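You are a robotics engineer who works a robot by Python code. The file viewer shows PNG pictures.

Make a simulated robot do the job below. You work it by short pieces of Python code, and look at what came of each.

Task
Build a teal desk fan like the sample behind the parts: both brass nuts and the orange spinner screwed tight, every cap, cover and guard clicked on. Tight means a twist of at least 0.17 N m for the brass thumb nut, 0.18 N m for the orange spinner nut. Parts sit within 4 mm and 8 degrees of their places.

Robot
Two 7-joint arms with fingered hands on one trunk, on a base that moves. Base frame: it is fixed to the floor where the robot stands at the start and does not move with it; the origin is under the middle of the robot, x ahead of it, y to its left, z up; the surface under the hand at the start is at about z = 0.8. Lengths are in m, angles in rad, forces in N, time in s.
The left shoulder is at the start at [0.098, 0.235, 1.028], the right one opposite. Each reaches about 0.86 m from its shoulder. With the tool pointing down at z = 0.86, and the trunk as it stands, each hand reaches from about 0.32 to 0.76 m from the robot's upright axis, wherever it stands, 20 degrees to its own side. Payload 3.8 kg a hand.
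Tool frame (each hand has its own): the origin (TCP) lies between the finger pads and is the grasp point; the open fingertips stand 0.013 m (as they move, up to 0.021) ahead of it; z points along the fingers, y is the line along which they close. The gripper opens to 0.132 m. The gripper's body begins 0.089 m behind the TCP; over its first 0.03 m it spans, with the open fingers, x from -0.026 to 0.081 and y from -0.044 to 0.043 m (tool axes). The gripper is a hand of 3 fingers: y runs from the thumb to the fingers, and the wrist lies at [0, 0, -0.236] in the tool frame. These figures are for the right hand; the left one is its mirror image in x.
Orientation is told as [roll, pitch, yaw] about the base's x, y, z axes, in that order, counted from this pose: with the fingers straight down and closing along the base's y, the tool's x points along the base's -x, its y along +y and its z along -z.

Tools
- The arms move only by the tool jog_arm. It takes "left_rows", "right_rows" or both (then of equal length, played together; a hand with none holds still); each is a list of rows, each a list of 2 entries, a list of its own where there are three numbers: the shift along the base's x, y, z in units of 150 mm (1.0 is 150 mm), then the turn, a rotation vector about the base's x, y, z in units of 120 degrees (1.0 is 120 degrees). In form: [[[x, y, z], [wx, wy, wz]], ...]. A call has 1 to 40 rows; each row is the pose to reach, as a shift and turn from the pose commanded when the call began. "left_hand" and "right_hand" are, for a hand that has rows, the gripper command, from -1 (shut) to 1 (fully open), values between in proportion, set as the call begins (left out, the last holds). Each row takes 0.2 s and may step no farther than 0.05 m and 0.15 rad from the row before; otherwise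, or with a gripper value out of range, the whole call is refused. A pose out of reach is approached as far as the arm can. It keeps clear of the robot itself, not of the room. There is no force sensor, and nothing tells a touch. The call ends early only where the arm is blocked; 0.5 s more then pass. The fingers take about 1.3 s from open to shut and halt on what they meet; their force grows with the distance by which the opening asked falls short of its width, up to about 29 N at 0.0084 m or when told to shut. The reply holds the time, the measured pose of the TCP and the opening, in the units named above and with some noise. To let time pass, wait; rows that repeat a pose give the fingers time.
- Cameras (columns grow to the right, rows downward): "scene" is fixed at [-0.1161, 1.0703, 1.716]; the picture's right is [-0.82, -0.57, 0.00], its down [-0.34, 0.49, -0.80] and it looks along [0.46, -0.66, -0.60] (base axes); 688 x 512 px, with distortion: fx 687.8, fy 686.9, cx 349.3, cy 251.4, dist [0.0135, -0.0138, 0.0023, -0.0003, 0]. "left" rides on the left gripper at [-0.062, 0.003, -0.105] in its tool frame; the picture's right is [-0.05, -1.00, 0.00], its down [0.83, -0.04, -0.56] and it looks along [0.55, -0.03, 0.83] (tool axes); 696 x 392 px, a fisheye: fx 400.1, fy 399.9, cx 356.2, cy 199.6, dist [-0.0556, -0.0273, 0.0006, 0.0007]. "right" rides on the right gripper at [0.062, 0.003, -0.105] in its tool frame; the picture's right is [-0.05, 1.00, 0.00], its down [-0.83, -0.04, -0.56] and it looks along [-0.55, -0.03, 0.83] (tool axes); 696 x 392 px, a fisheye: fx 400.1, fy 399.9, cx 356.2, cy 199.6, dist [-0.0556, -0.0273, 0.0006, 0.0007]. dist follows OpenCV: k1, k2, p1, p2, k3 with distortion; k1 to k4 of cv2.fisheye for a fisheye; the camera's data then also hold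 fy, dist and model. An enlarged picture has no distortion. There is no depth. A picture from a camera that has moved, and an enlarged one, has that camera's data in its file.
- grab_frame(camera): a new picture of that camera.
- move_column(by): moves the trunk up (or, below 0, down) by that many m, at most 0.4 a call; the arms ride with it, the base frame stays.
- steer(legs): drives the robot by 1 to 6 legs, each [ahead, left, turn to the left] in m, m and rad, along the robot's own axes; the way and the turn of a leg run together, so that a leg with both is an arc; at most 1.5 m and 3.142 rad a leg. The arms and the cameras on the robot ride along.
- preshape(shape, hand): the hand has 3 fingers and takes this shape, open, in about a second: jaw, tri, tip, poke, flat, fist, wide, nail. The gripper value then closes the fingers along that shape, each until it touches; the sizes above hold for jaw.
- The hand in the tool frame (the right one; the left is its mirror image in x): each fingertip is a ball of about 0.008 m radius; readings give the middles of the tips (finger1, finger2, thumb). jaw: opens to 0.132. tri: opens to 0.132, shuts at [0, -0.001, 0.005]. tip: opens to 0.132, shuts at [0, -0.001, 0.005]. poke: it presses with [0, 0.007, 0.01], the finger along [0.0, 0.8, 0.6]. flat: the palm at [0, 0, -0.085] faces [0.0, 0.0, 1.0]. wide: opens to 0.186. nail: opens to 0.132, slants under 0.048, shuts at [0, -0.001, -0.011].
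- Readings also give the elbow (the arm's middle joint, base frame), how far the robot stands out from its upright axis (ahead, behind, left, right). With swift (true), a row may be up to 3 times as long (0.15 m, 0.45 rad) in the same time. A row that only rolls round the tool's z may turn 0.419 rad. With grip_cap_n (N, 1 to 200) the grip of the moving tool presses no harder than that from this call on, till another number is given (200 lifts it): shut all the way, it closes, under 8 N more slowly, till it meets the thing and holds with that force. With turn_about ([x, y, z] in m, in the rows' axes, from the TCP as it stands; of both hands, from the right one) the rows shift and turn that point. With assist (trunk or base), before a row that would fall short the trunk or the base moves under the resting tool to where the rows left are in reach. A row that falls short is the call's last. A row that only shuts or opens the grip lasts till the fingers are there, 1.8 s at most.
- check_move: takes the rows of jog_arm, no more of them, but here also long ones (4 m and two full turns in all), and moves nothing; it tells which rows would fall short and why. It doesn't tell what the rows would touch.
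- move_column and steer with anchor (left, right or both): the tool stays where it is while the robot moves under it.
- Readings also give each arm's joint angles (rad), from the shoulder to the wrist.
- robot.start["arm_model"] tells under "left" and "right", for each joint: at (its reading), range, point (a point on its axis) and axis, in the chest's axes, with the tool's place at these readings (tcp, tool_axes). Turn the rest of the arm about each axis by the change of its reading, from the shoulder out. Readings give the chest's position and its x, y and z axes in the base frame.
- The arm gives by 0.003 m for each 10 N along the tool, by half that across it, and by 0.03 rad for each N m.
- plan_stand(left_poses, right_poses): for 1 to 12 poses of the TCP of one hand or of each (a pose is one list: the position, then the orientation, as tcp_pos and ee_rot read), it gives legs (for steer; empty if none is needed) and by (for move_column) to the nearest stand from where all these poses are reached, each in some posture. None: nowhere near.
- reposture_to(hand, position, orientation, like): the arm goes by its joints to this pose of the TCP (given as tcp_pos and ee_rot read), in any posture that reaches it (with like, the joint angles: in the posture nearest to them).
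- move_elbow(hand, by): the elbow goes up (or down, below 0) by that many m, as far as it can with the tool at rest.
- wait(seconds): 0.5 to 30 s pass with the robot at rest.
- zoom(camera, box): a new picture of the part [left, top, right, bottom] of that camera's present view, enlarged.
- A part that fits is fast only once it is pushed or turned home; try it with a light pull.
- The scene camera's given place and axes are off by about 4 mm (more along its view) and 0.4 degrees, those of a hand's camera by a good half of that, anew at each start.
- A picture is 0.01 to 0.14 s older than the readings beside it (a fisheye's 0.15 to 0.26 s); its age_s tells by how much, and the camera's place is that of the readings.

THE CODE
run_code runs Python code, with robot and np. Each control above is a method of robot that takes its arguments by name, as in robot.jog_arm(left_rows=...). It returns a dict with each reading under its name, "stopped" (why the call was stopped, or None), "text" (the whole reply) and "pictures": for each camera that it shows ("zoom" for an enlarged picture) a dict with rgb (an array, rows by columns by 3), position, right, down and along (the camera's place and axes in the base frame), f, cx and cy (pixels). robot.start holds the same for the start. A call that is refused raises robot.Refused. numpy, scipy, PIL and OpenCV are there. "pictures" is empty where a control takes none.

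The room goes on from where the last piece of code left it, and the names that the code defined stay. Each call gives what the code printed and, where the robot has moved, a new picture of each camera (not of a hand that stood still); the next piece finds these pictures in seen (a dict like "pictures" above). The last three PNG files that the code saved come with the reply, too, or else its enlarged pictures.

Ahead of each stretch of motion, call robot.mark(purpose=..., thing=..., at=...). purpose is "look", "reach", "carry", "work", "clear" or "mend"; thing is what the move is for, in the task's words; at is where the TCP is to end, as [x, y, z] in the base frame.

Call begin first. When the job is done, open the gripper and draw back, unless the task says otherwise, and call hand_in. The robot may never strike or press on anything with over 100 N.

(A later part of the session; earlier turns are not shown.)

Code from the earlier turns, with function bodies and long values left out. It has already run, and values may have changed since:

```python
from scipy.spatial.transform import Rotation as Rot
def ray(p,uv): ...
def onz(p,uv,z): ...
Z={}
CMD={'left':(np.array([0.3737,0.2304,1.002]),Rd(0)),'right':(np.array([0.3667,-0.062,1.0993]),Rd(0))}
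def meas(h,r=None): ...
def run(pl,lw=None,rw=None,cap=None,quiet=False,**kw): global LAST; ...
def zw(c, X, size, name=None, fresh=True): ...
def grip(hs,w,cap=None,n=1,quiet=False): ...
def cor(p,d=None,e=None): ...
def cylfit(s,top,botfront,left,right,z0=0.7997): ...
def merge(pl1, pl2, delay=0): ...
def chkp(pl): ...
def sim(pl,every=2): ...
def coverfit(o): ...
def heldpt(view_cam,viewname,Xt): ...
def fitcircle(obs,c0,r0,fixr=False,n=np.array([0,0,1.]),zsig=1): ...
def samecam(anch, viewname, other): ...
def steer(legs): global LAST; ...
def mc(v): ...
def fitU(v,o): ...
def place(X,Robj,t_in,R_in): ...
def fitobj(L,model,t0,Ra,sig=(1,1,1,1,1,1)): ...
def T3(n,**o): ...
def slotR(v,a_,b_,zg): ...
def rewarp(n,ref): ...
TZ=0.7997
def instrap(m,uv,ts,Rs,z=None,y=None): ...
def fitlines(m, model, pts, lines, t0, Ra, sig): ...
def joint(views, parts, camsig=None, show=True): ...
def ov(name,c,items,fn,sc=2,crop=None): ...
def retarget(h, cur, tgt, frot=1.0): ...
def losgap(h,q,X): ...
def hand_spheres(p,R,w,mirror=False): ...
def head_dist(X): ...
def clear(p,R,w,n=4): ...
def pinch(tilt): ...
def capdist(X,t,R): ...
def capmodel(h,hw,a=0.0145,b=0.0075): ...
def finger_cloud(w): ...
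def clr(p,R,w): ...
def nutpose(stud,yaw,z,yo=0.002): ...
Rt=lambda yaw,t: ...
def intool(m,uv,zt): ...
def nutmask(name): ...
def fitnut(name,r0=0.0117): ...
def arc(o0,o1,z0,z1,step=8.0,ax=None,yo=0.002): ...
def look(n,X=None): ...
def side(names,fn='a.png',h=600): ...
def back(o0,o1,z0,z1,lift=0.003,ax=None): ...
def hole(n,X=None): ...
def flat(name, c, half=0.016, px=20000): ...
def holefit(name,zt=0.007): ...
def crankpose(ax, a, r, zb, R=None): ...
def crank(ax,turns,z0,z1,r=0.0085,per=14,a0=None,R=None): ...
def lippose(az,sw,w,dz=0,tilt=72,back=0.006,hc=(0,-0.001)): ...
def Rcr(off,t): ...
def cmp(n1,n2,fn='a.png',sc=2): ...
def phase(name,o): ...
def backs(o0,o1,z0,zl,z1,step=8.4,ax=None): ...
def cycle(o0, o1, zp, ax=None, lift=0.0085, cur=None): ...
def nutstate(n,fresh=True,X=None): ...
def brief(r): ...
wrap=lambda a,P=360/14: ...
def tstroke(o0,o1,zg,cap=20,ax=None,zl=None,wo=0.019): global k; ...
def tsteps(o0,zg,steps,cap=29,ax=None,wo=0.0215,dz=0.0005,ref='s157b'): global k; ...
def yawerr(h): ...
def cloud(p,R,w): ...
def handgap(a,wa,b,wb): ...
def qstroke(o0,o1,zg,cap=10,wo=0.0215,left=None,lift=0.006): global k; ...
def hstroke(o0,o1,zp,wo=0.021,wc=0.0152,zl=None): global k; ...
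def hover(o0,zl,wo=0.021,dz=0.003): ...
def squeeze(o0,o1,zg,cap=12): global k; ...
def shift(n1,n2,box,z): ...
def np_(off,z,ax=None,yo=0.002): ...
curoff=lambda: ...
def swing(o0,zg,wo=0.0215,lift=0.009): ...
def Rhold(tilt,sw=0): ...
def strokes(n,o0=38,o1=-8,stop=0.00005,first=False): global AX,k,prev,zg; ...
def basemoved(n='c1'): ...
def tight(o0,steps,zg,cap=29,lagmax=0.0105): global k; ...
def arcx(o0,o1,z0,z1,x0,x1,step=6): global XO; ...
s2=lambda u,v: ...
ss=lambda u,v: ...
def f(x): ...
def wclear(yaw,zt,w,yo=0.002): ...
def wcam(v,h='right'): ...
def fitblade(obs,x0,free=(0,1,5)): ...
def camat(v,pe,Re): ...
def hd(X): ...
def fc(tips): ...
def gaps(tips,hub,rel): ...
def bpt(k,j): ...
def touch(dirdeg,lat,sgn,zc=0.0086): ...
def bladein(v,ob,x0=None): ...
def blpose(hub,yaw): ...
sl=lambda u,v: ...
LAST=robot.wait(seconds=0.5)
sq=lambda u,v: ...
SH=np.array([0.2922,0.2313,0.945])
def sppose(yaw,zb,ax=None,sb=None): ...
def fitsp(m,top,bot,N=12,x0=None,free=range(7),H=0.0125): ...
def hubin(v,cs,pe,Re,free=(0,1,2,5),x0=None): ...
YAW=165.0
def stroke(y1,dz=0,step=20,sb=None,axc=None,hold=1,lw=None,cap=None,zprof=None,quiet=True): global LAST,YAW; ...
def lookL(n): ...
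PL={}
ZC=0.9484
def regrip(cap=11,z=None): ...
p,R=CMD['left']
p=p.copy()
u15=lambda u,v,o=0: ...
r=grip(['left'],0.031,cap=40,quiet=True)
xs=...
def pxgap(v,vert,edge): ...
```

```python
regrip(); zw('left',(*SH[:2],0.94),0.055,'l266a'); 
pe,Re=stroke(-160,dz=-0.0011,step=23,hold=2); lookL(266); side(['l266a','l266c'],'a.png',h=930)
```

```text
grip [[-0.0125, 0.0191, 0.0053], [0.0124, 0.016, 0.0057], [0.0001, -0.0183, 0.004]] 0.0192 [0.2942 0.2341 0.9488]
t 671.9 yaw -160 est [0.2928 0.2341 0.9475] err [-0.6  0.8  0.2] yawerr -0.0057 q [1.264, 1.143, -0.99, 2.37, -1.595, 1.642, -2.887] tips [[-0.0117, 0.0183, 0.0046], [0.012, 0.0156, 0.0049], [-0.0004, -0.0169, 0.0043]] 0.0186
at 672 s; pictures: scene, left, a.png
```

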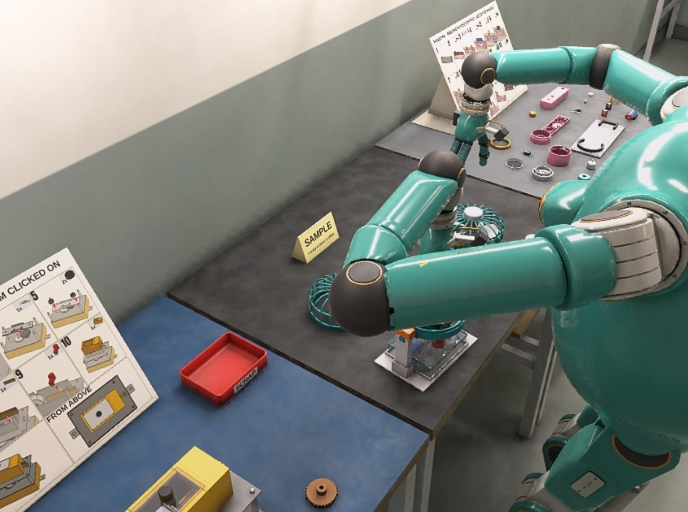

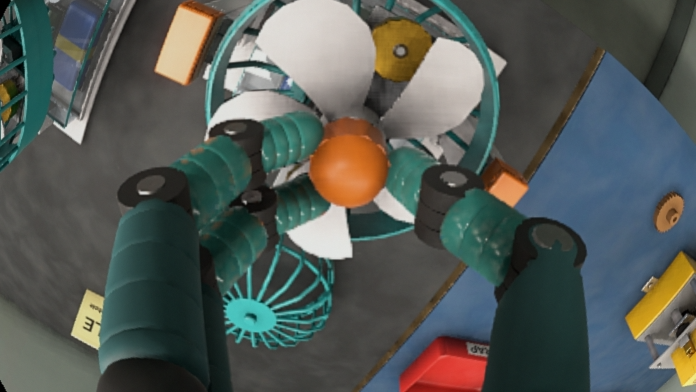

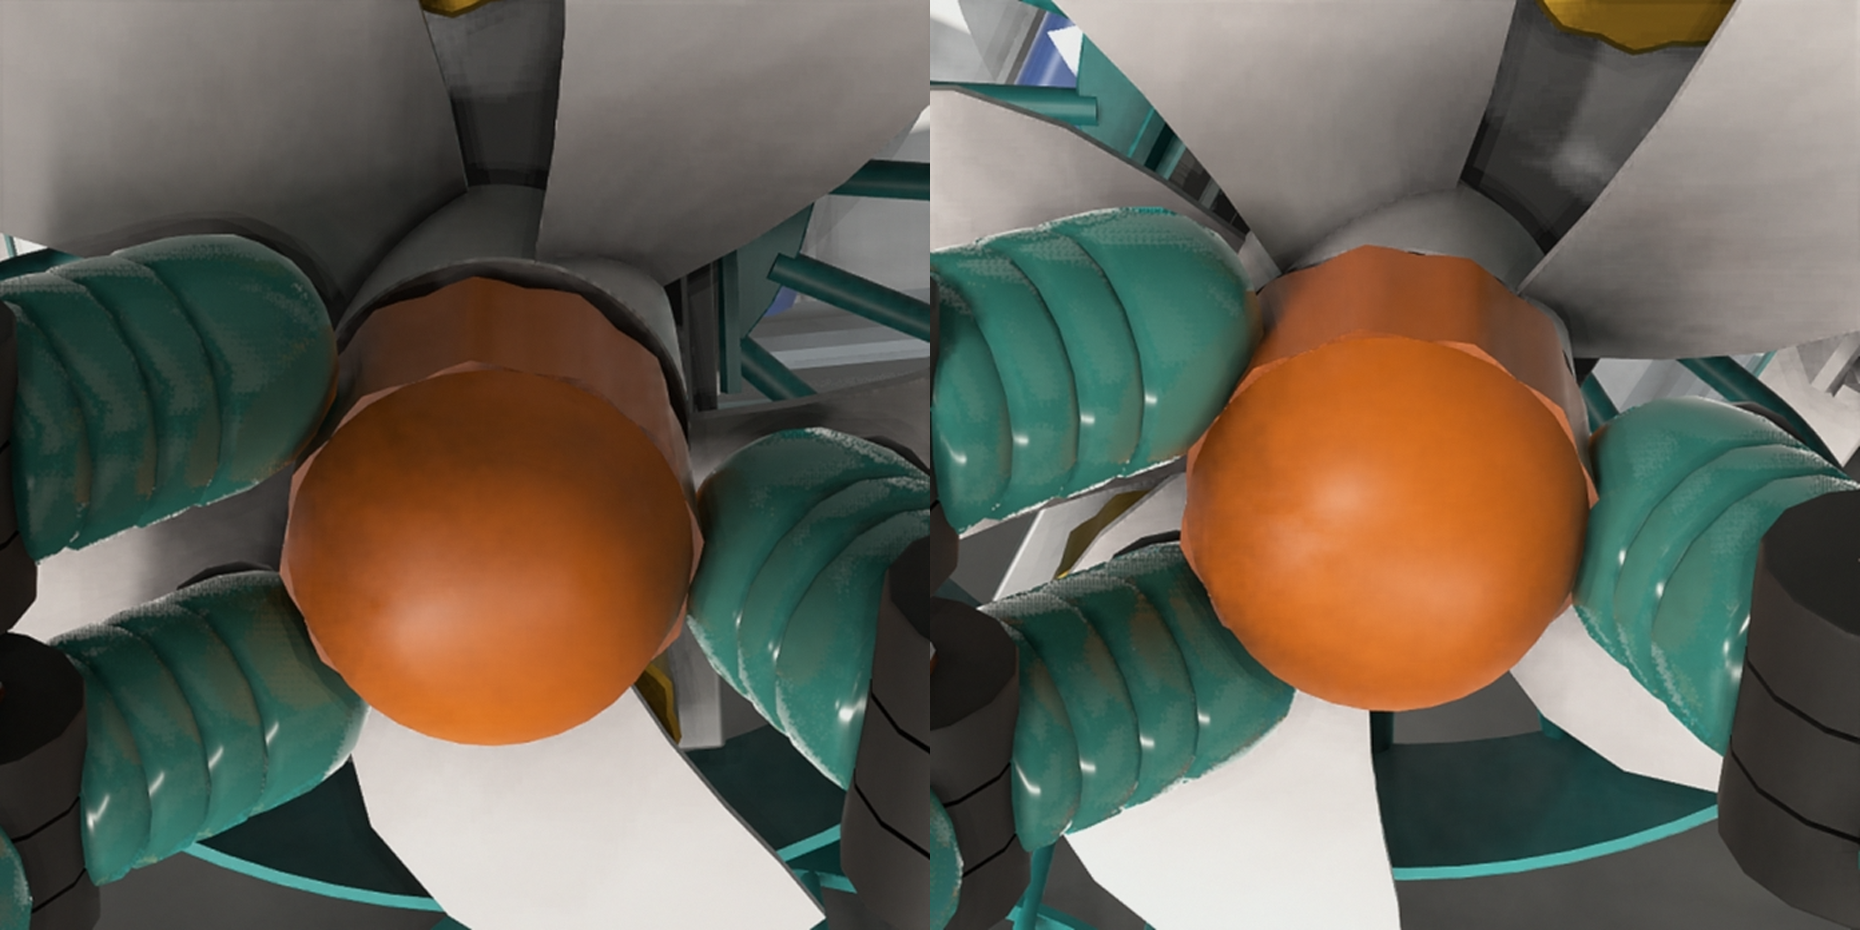

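```python
xs=fitsp(mc('l266c'),{k:u15(*p,930) for k,p in {0:(1363,330),1:(1477,345),2:(1563,410),3:(1598,500),-2:(1189,450),-3:(1181,541)}.items()},{k:u15(*p,930) for k,p in {0:(1367,245),1:(1470,259),2:(1552,320)}.items()},12,x0=[-0.0014,0.002,0.0149,0,0,0,0.0133],free=range(6)); print('bottom z',PL[266][0][2]-xs[2])
r=grip(['left'],0.031,cap=40,quiet=True); brief(r); print(r['left_fingertips'])
SB=np.array([0.0003,0.002,0.0150])
pe,Re=stroke(165,step=23,hold=2,zprof=lambda s:0.0022*min(1,s*20)); lookL(267); side(['l267c'],'a.png',h=1392); side(['l267'],'b.png',h=1392)
```

```text
12 [-0.74  2.46 14.89] [-0.5 -1.6 -9.5] 13.3 res [-1  0  0  1  0  0  1  0  1 -2  0  1 -1  0  1  0  0  0]
bottom z 0.9325557744250264
t 673.1 None errR [-3.   1.7 -0.9] errL [-0.3  1.4  0.4] w 0.1152 0.0309
[[-0.0115, 0.0238, 0.0046], [0.0125, 0.023, 0.005], [0.0001, -0.0241, 0.0037]]
t 677.2 yaw 165 est [0.2925 0.2344 0.9508] err [-1.2  1.1  1.3] yawerr -0.0038 q [1.241, 1.126, -0.956, 2.367, -1.595, 1.676, 2.789] tips [[-0.0115, 0.0238, 0.0046], [0.0125, 0.023, 0.005], [0.0001, -0.0241, 0.0037]] 0.0312
at 677 s; pictures: scene, left, a.png, b.png
```

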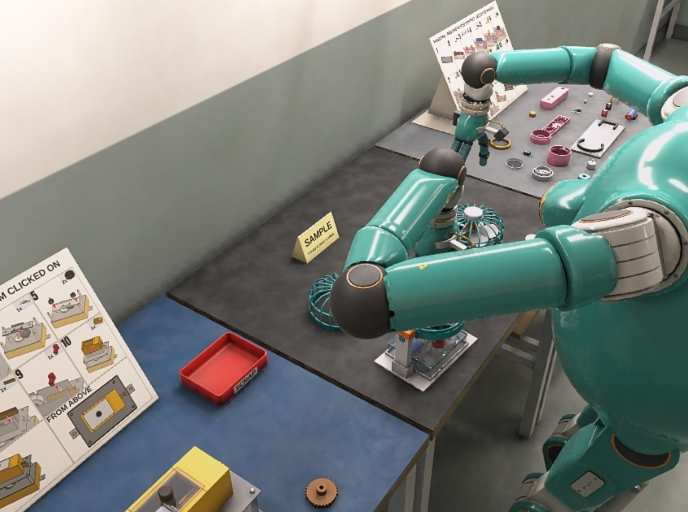

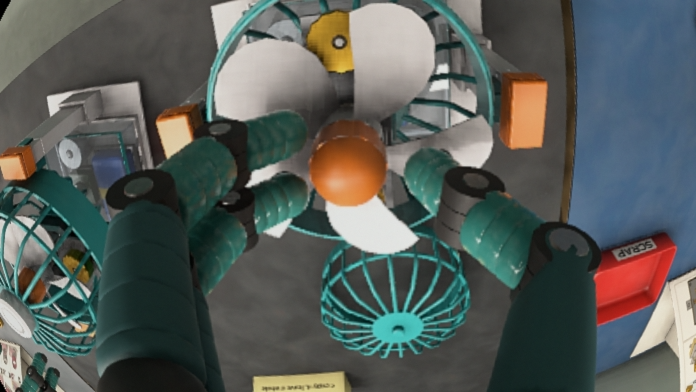

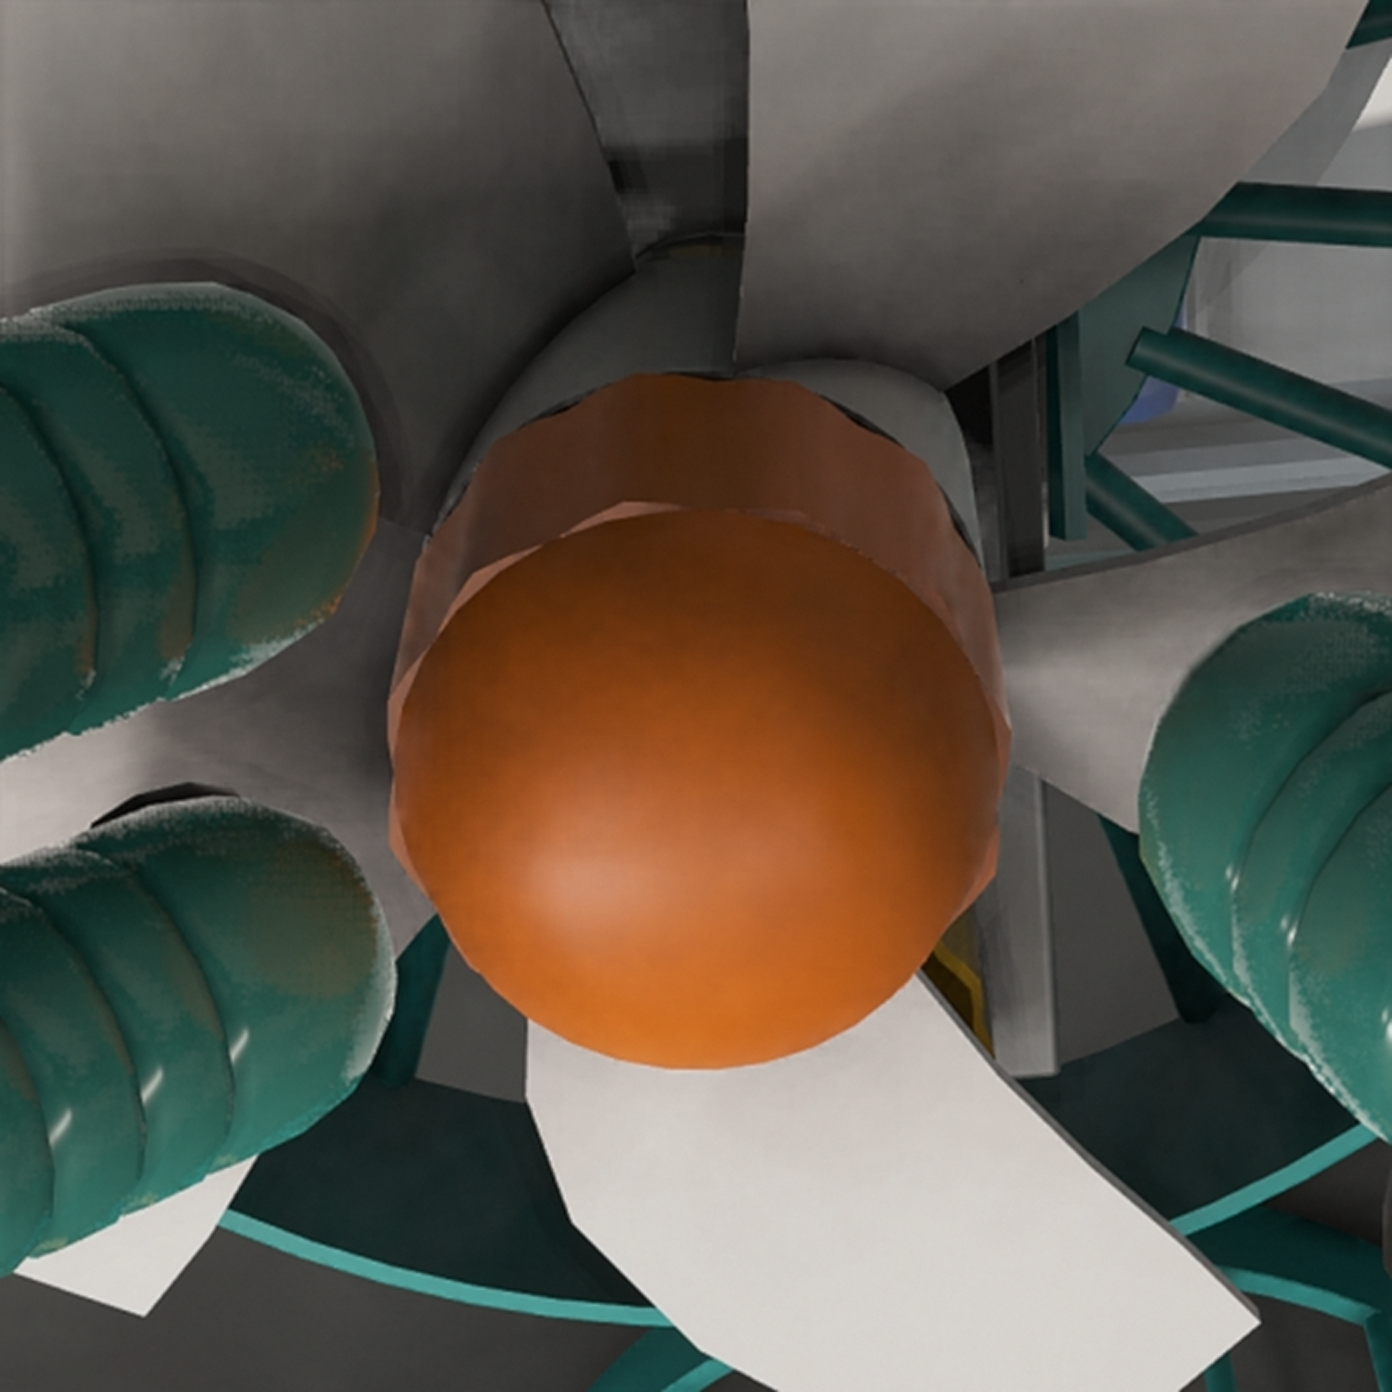

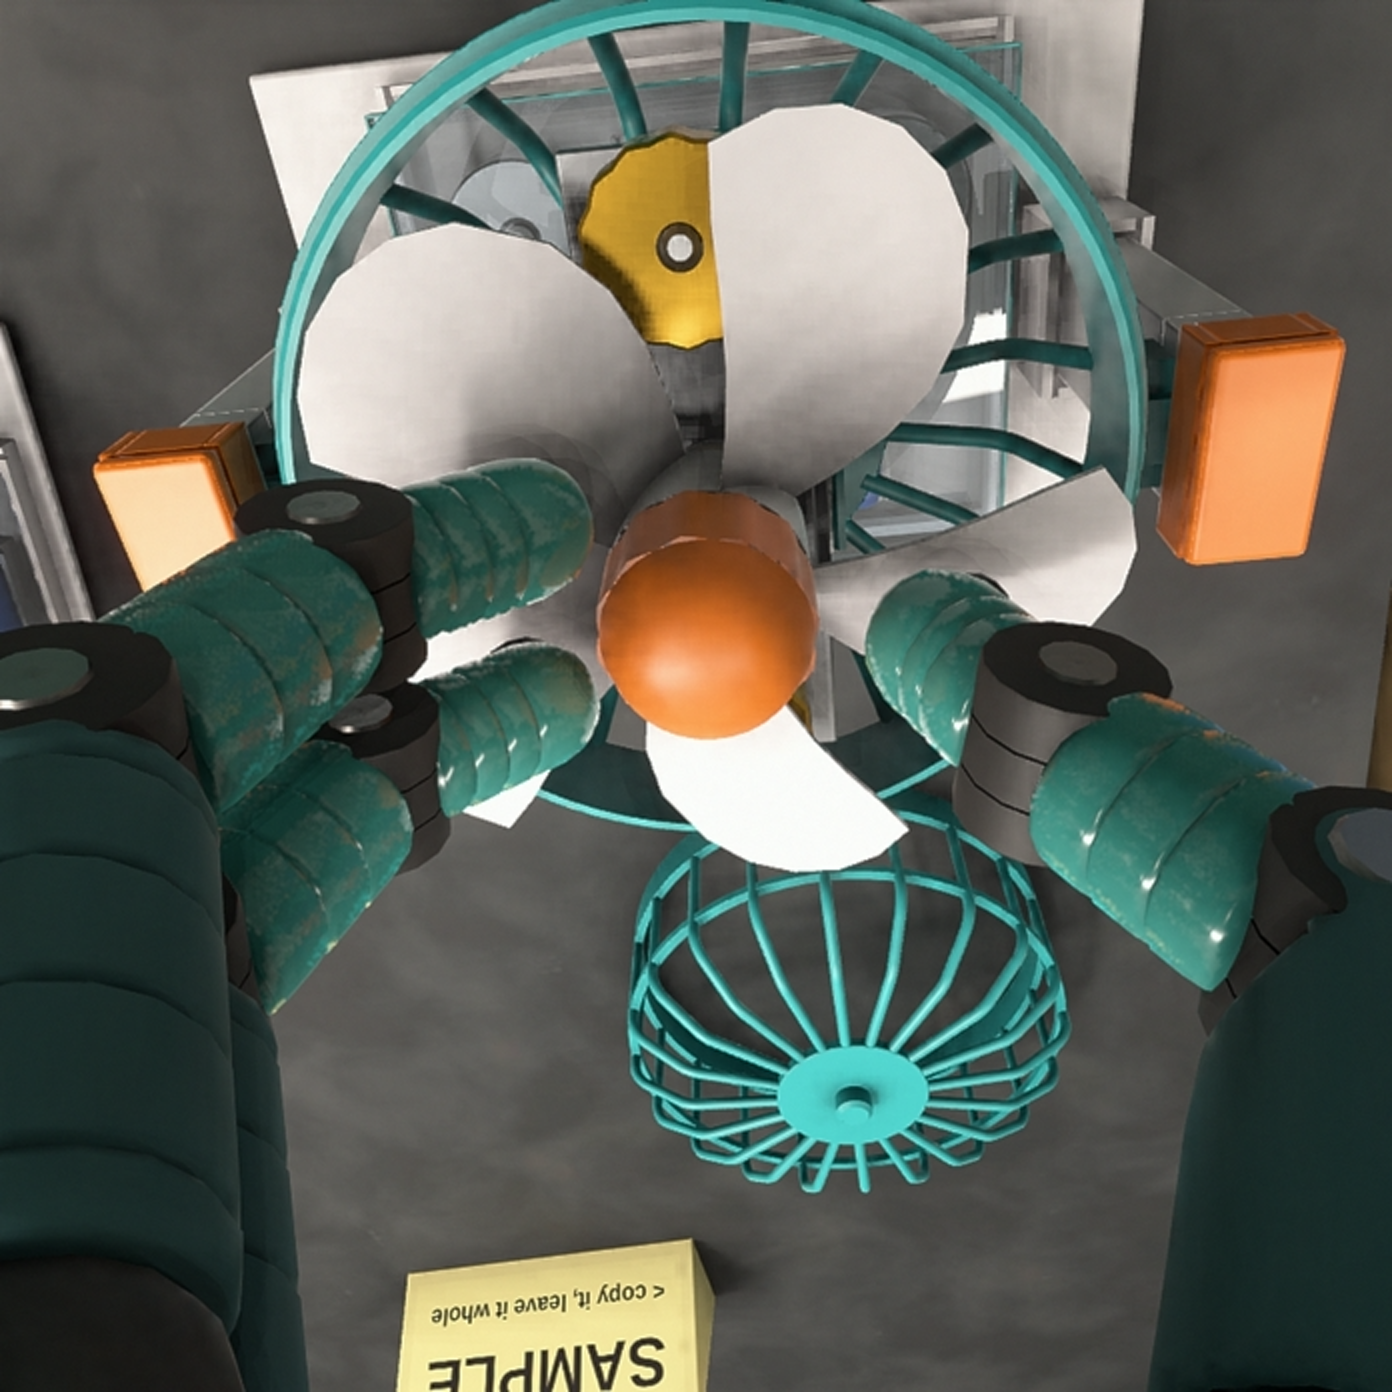

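```python
X=hubin('l267',{2:(708,142),1:(1102,467),4:(510,828),0:(909,829)},*PL[267],free=range(6))
xs=fitsp(mc('l267c'),{0:(625,503),-1:(476,573),-2:(390,698),-3:(389,842),3:(1013,733),4:(996,872),1:(800,512)},{0:(642,373),1:(793,381),-1:(503,437),2:(924,461)},12,x0=[-0.0014,0.002,0.0149,0,0,-0.2,0.0133],free=range(6)); print('bottom z',PL[267][0][2]-xs[2])
zw('scene',(0.29,0.25,0.82),0.22,'s267'); side(['s267'],'a.png',h=1020)
```

```text
[0.2933 0.2313 0.9183] [-0.3 -0.6 23.5] res [-0.   0.3  0.3 -0.5 -0.1 -0.1 -0.3  0.2]
  hub top in tool [ 1.6  2.9 18.5]
12 [ 1.12  2.69 17.5 ] [  0.   -1.7 -14.8] 13.3 res [ 1  0 -1  0  0  0  1 -1 -1 -1 -1 -1  0  0 -2  0  3  0 -3  1  3  1]
bottom z 0.9332788084235065
at 677 s; pictures: a.png
```

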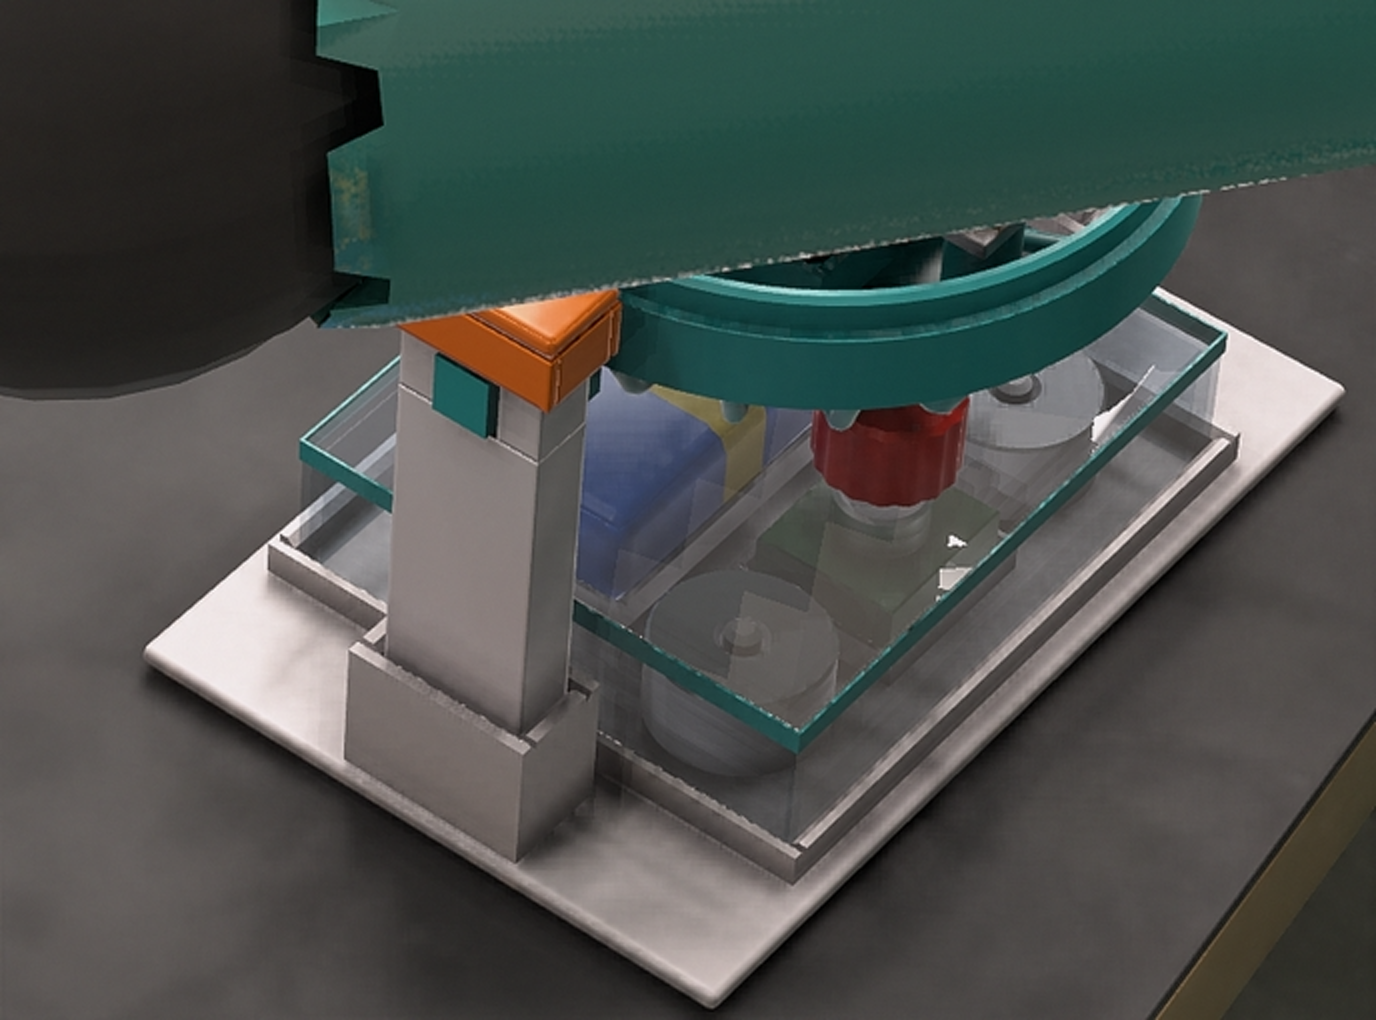

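```python
CORN=onz(cor(Z['s267'],e=np.zeros(6)),s2(712,998),TZ+0.003); zw('scene',CORN,0.10,'c0')
p,R=CMD['left']; p=p+[0,0,-0.0013]+R@[0.0003,0.0004,0]; run({'left':[(p,R)]},quiet=True)
regrip(cap=29); print(yawerr('left'))
SB=np.array([0.0003,0.002,0.016]); AXC=CMD['left'][0][:2]+(CMD['left'][1]@SB)[:2]; print(AXC)
zw('left',(*SH[:2],0.94),0.055,'l268a')
for i in range(2):
    pe,Re=stroke(YAW-16,dz=-0.0001,step=8,hold=1); mv=basemoved()
    ye=Rot.from_matrix(Re@CMD['left'][1].T).as_rotvec()[2]; tp=LAST['left_fingertips']
    if ye>0.005 or mv>1.5 or abs(tp[0][1]-tp[1][1])>0.005: break
lookL(268); side(['l268a','l268c'],'a.png',h=930)
```

```text
grip [[-0.0123, 0.0182, 0.0047], [0.0118, 0.0148, 0.005], [-0.0001, -0.0167, 0.0031]] 0.0174 [0.293  0.2335 0.9486]
-0.004573906181258987
[0.2937 0.2308]
t 680.1 yaw 149 est [0.2936 0.233  0.9493] err [-0.9  0.3  1.2] yawerr -0.0008 q [1.236, 1.126, -0.956, 2.363, -1.6, 1.669, 2.508] tips [[-0.0123, 0.0182, 0.0047], [0.0118, 0.0148, 0.005], [-0.0001, -0.0167, 0.0031]] 0.0175
   corner moved mm [0. 0.] 1.0
t 681.3 yaw 133 est [0.2943 0.233  0.949 ] err [-0.7  0.6  1. ] yawerr -0.0051 q [1.239, 1.119, -0.96, 2.358, -1.602, 1.674, 2.225] tips [[-0.0123, 0.0182, 0.0047], [0.0118, 0.0148, 0.005], [-0.0003, -0.0149, 0.0035]] 0.0177
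   corner moved mm [0. 0.] 1.0
at 681 s; pictures: scene, left, a.png
```

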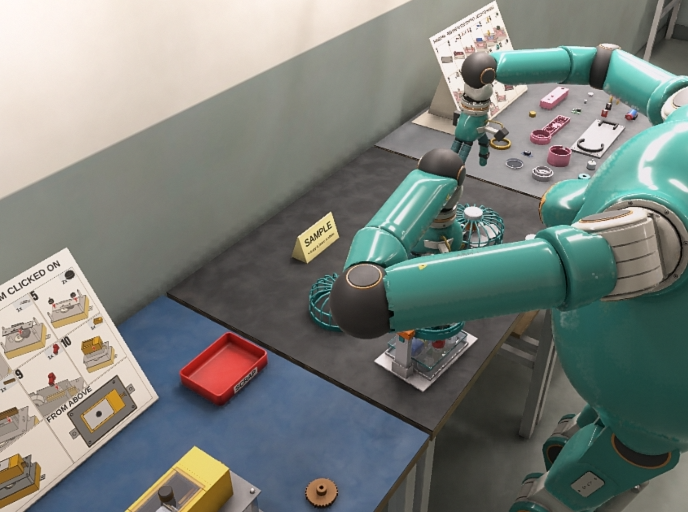

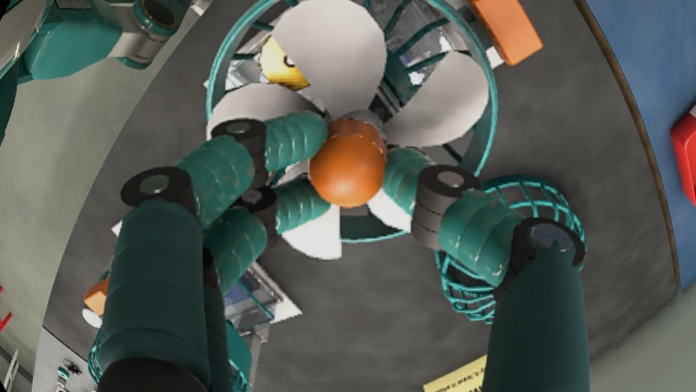

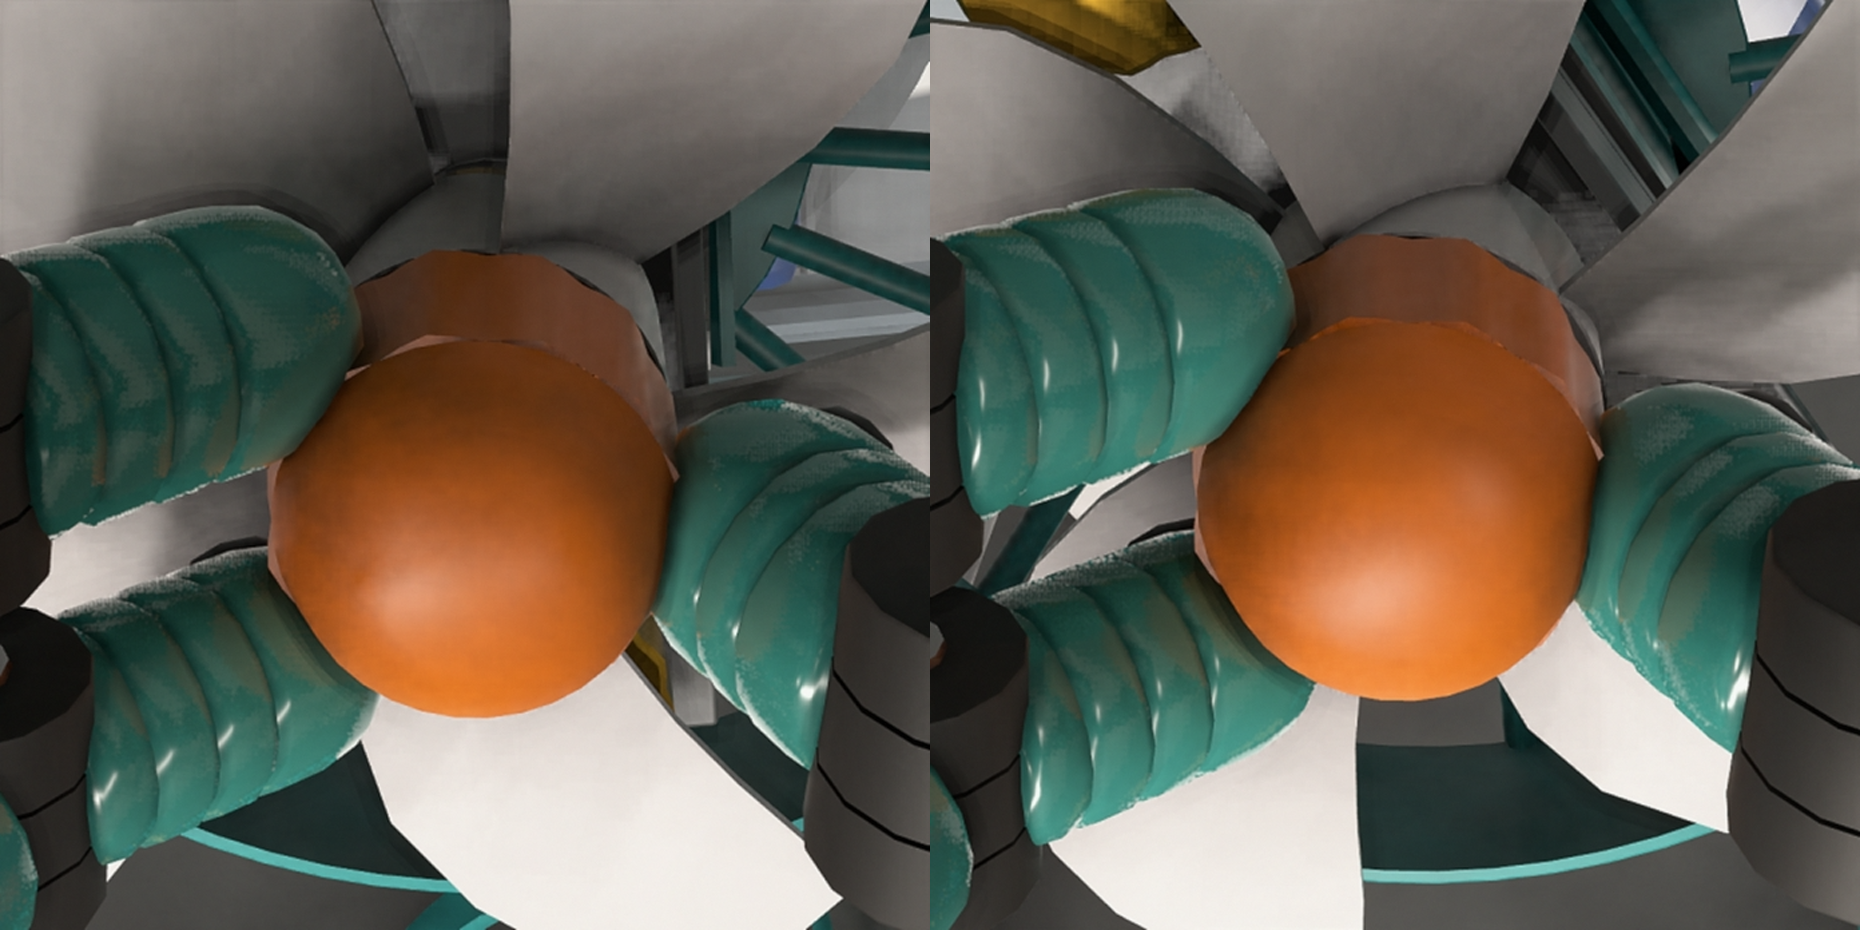

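```python
for i in range(10):
    pe,Re=stroke(YAW-24,dz=-0.0001,step=12,hold=1); mv=basemoved()
    ye=Rot.from_matrix(Re@CMD['left'][1].T).as_rotvec()[2]; tp=LAST['left_fingertips']
    if ye>0.002 or mv>1.5 or abs(tp[0][1]-tp[1][1])>0.0052 or LAST['stopped']: break
lookL(269); side(['l268c','l269c'],'a.png',h=930)
```

```text
t 682.4 yaw 109 est [0.2949 0.2315 0.9484] err [-0.5 -0.3  0.5] yawerr -0.0017 q [1.241, 1.115, -0.962, 2.36, -1.606, 1.677, 1.815] tips [[-0.0123, 0.0182, 0.0047], [0.0118, 0.0148, 0.005], [0.0, -0.0162, 0.0028]] 0.0178
   corner moved mm [0. 0.] 1.0
t 683.5 yaw 85 est [0.2949 0.2309 0.9487] err [-0.8 -0.   0.9] yawerr -0.0006 q [1.243, 1.112, -0.963, 2.353, -1.6, 1.677, 1.396] tips [[-0.0127, 0.0177, 0.0051], [0.0118, 0.0148, 0.005], [0.0, -0.0162, 0.0028]] 0.0178
   corner moved mm [0. 0.] 1.0
t 684.8 yaw 61 est [0.2935 0.2303 0.9488] err [-2.1  0.2  1.1] yawerr -0.0072 q [1.262, 1.121, -0.979, 2.363, -1.6, 1.663, 0.979] tips [[-0.0127, 0.0177, 0.0051], [0.0118, 0.0148, 0.005], [0.0, -0.0162, 0.0028]] 0.0178
   corner moved mm [0. 0.] 1.0
t 685.9 yaw 37 est [0.2934 0.23   0.9482] err [-1.7  0.6  0.6] yawerr -0.0079 q [1.262, 1.115, -0.981, 2.361, -1.6, 1.667, 0.562] tips [[-0.0127, 0.0177, 0.0051], [0.0118, 0.0148, 0.005], [0.0, -0.0162, 0.0028]] 0.0179
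   corner moved mm [0. 0.] 1.0
t 687.0 yaw 13 est [0.2926 0.2291 0.9487] err [-1.8  0.2  1.2] yawerr -0.008 q [1.264, 1.114, -0.981, 2.361, -1.6, 1.667, 0.145] tips [[-0.0127, 0.0177, 0.0051], [0.0118, 0.0148, 0.005], [0.0, -0.0162, 0.0028]] 0.0178
   corner moved mm [-0.1  0. ] 1.0
t 688.0 yaw -11 est [0.2919 0.229  0.9489] err [-1.7  0.2  1.5] yawerr -0.002 q [1.272, 1.121, -0.998, 2.368, -1.602, 1.651, -0.262] tips [[-0.0127, 0.0177, 0.0051], [0.0118, 0.0148, 0.005], [0.0, -0.0162, 0.0028]] 0.0178
   corner moved mm [-0.1  0. ] 1.0
t 689.1 yaw -35 est [0.2908 0.2301 0.9488] err [-2.   1.1  1.5] yawerr -0.001 q [1.271, 1.124, -0.998, 2.372, -1.602, 1.651, -0.679] tips [[-0.0127, 0.0177, 0.0051], [0.0118, 0.0148, 0.005], [0.0, -0.0162, 0.0028]] 0.0178
   corner moved mm [-0.1  0. ] 1.0
t 690.3 yaw -59 est [0.2907 0.2309 0.9489] err [-1.4  1.4  1.7] yawerr -0.0084 q [1.267, 1.129, -0.995, 2.372, -1.597, 1.648, -1.112] tips [[-0.0127, 0.0177, 0.0051], [0.0118, 0.0148, 0.005], [0.0, -0.0162, 0.0028]] 0.0178
   corner moved mm [-0.1  0. ] 1.0
t 691.4 yaw -83 est [0.2906 0.2306 0.9486] err [-1.2  0.3  1.5] yawerr -0.0077 q [1.267, 1.127, -0.993, 2.37, -1.597, 1.649, -1.531] tips [[-0.0127, 0.0177, 0.0051], [0.0118, 0.0148, 0.005], [-0.0006, -0.0167, 0.0037]] 0.0168
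   corner moved mm [-0.1  0. ] 1.0
t 692.5 yaw -107 est [0.2903 0.232  0.9489] err [-1.4  0.8  1.9] yawerr -0.0064 q [1.279, 1.138, -1.012, 2.368, -1.592, 1.634, -1.953] tips [[-0.0127, 0.0177, 0.0051], [0.0114, 0.0147, 0.004], [-0.0006, -0.0167, 0.0037]] 0.017
   corner moved mm [-0.1  0. ] 1.0
at 693 s; pictures: scene, left, a.png
```

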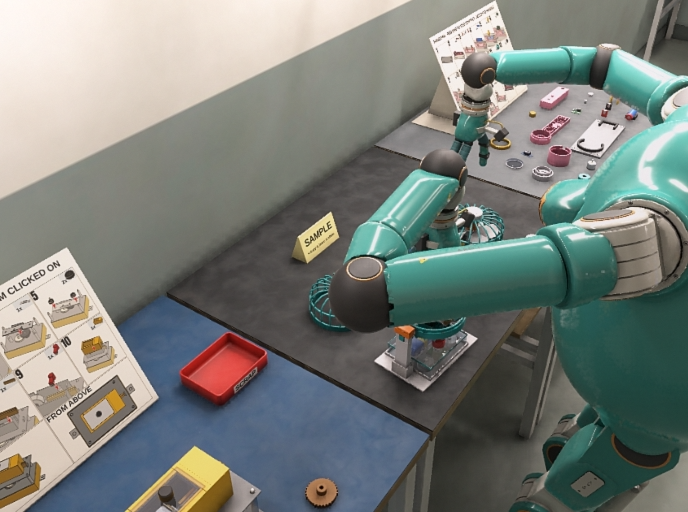

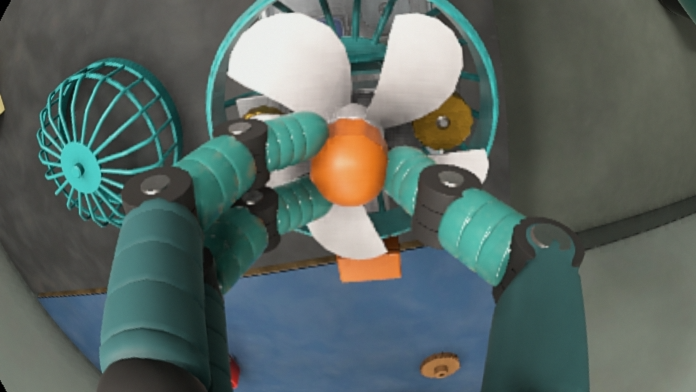

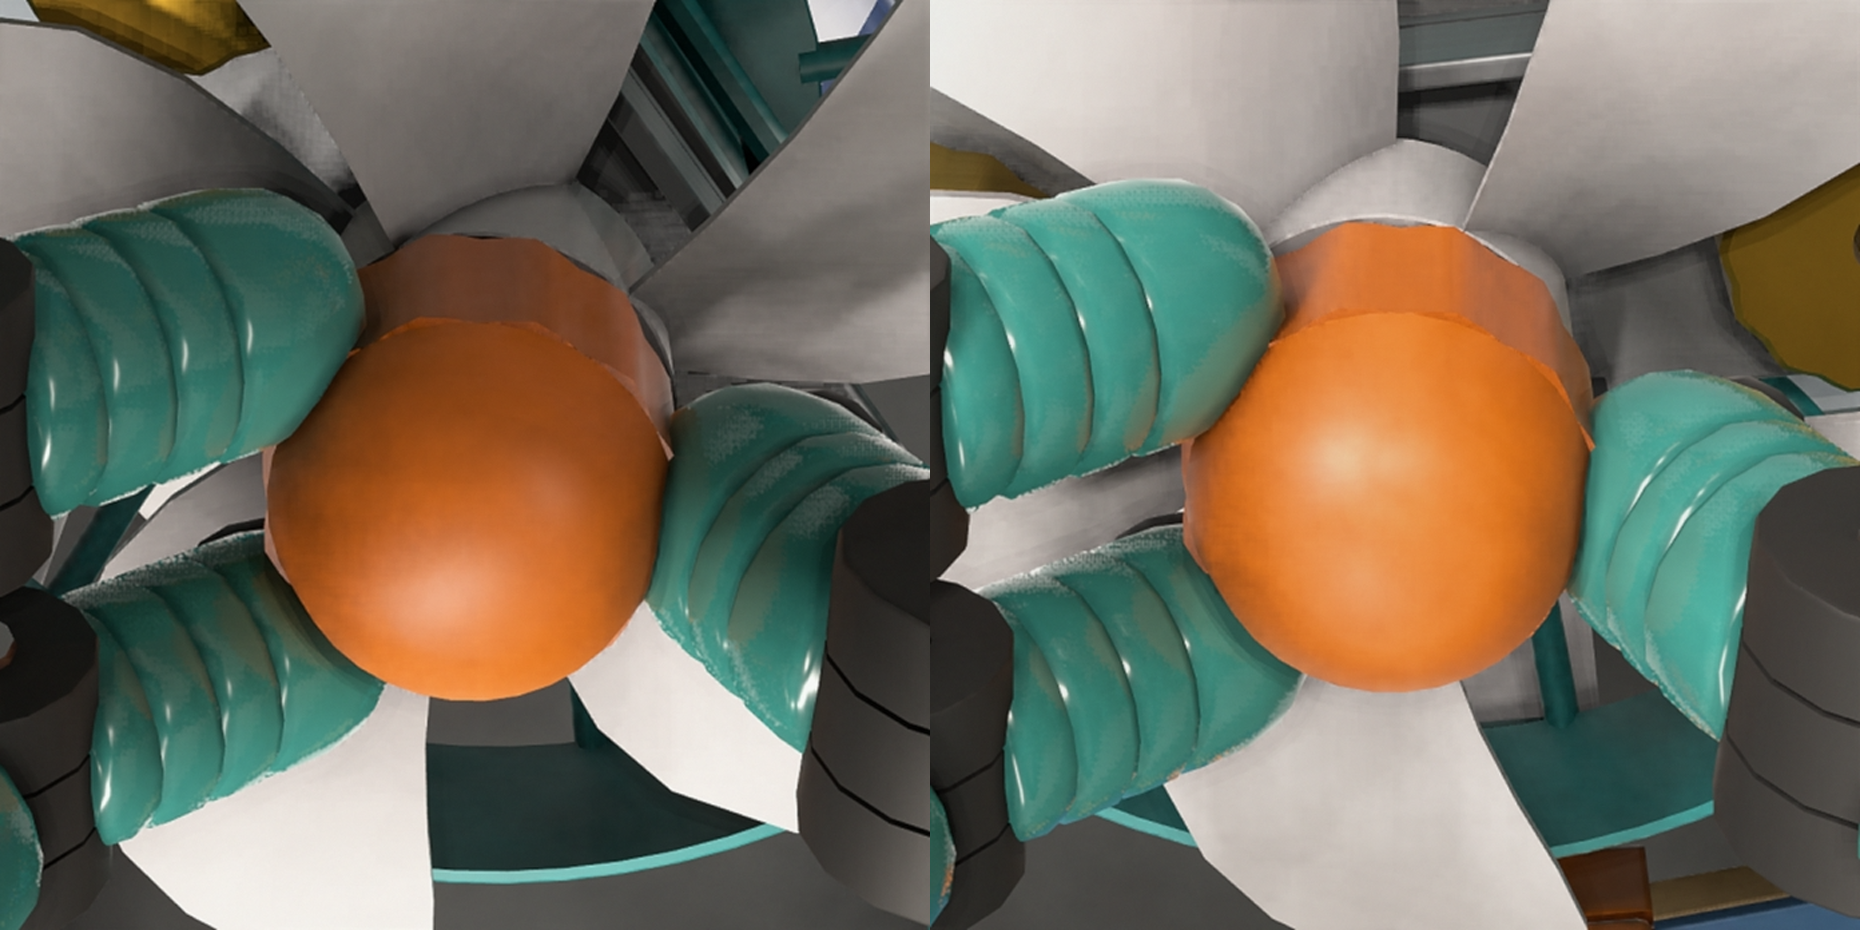

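```python
xs=fitsp(mc('l269c'),{k:u15(*p,930) for k,p in {0:(1343,314),1:(1456,314),2:(1553,372),3:(1594,447),-2:(1183,443),-3:(1184,538)}.items()},{k:u15(*p,930) for k,p in {0:(1355,224),1:(1459,228),2:(1541,281)}.items()},12,x0=[-0.0014,0.002,0.0149,0,0,-0.2,0.0133],free=range(6)); print('bottom z',PL[269][0][2]-xs[2])
pe,Re=stroke(-160,dz=-0.0001,step=16,hold=2); basemoved()
lookL(270); side(['l270c'],'a.png',h=1392); side(['l270'],'b.png',h=1392)
```

```text
12 [ 0.92  2.1  18.27] [  0.2  -1.8 -15.8] 13.3 res [-2 -3  0  1 -1 -1  4  8  3 -1  4 -2 -5  0 -3  0  1  0]
bottom z 0.9306518257350329
t 694.2 yaw -160 est [0.2923 0.2336 0.9483] err [-0.4  1.   1.4] yawerr -0.0012 q [1.274, 1.141, -1.007, 2.368, -1.595, 1.637, -2.878] tips [[-0.0121, 0.0174, 0.0045], [0.0114, 0.0147, 0.004], [-0.0006, -0.0167, 0.0037]] 0.0171
   corner moved mm [-0.1 -0.1] 1.0
at 694 s; pictures: scene, left, a.png, b.png
```

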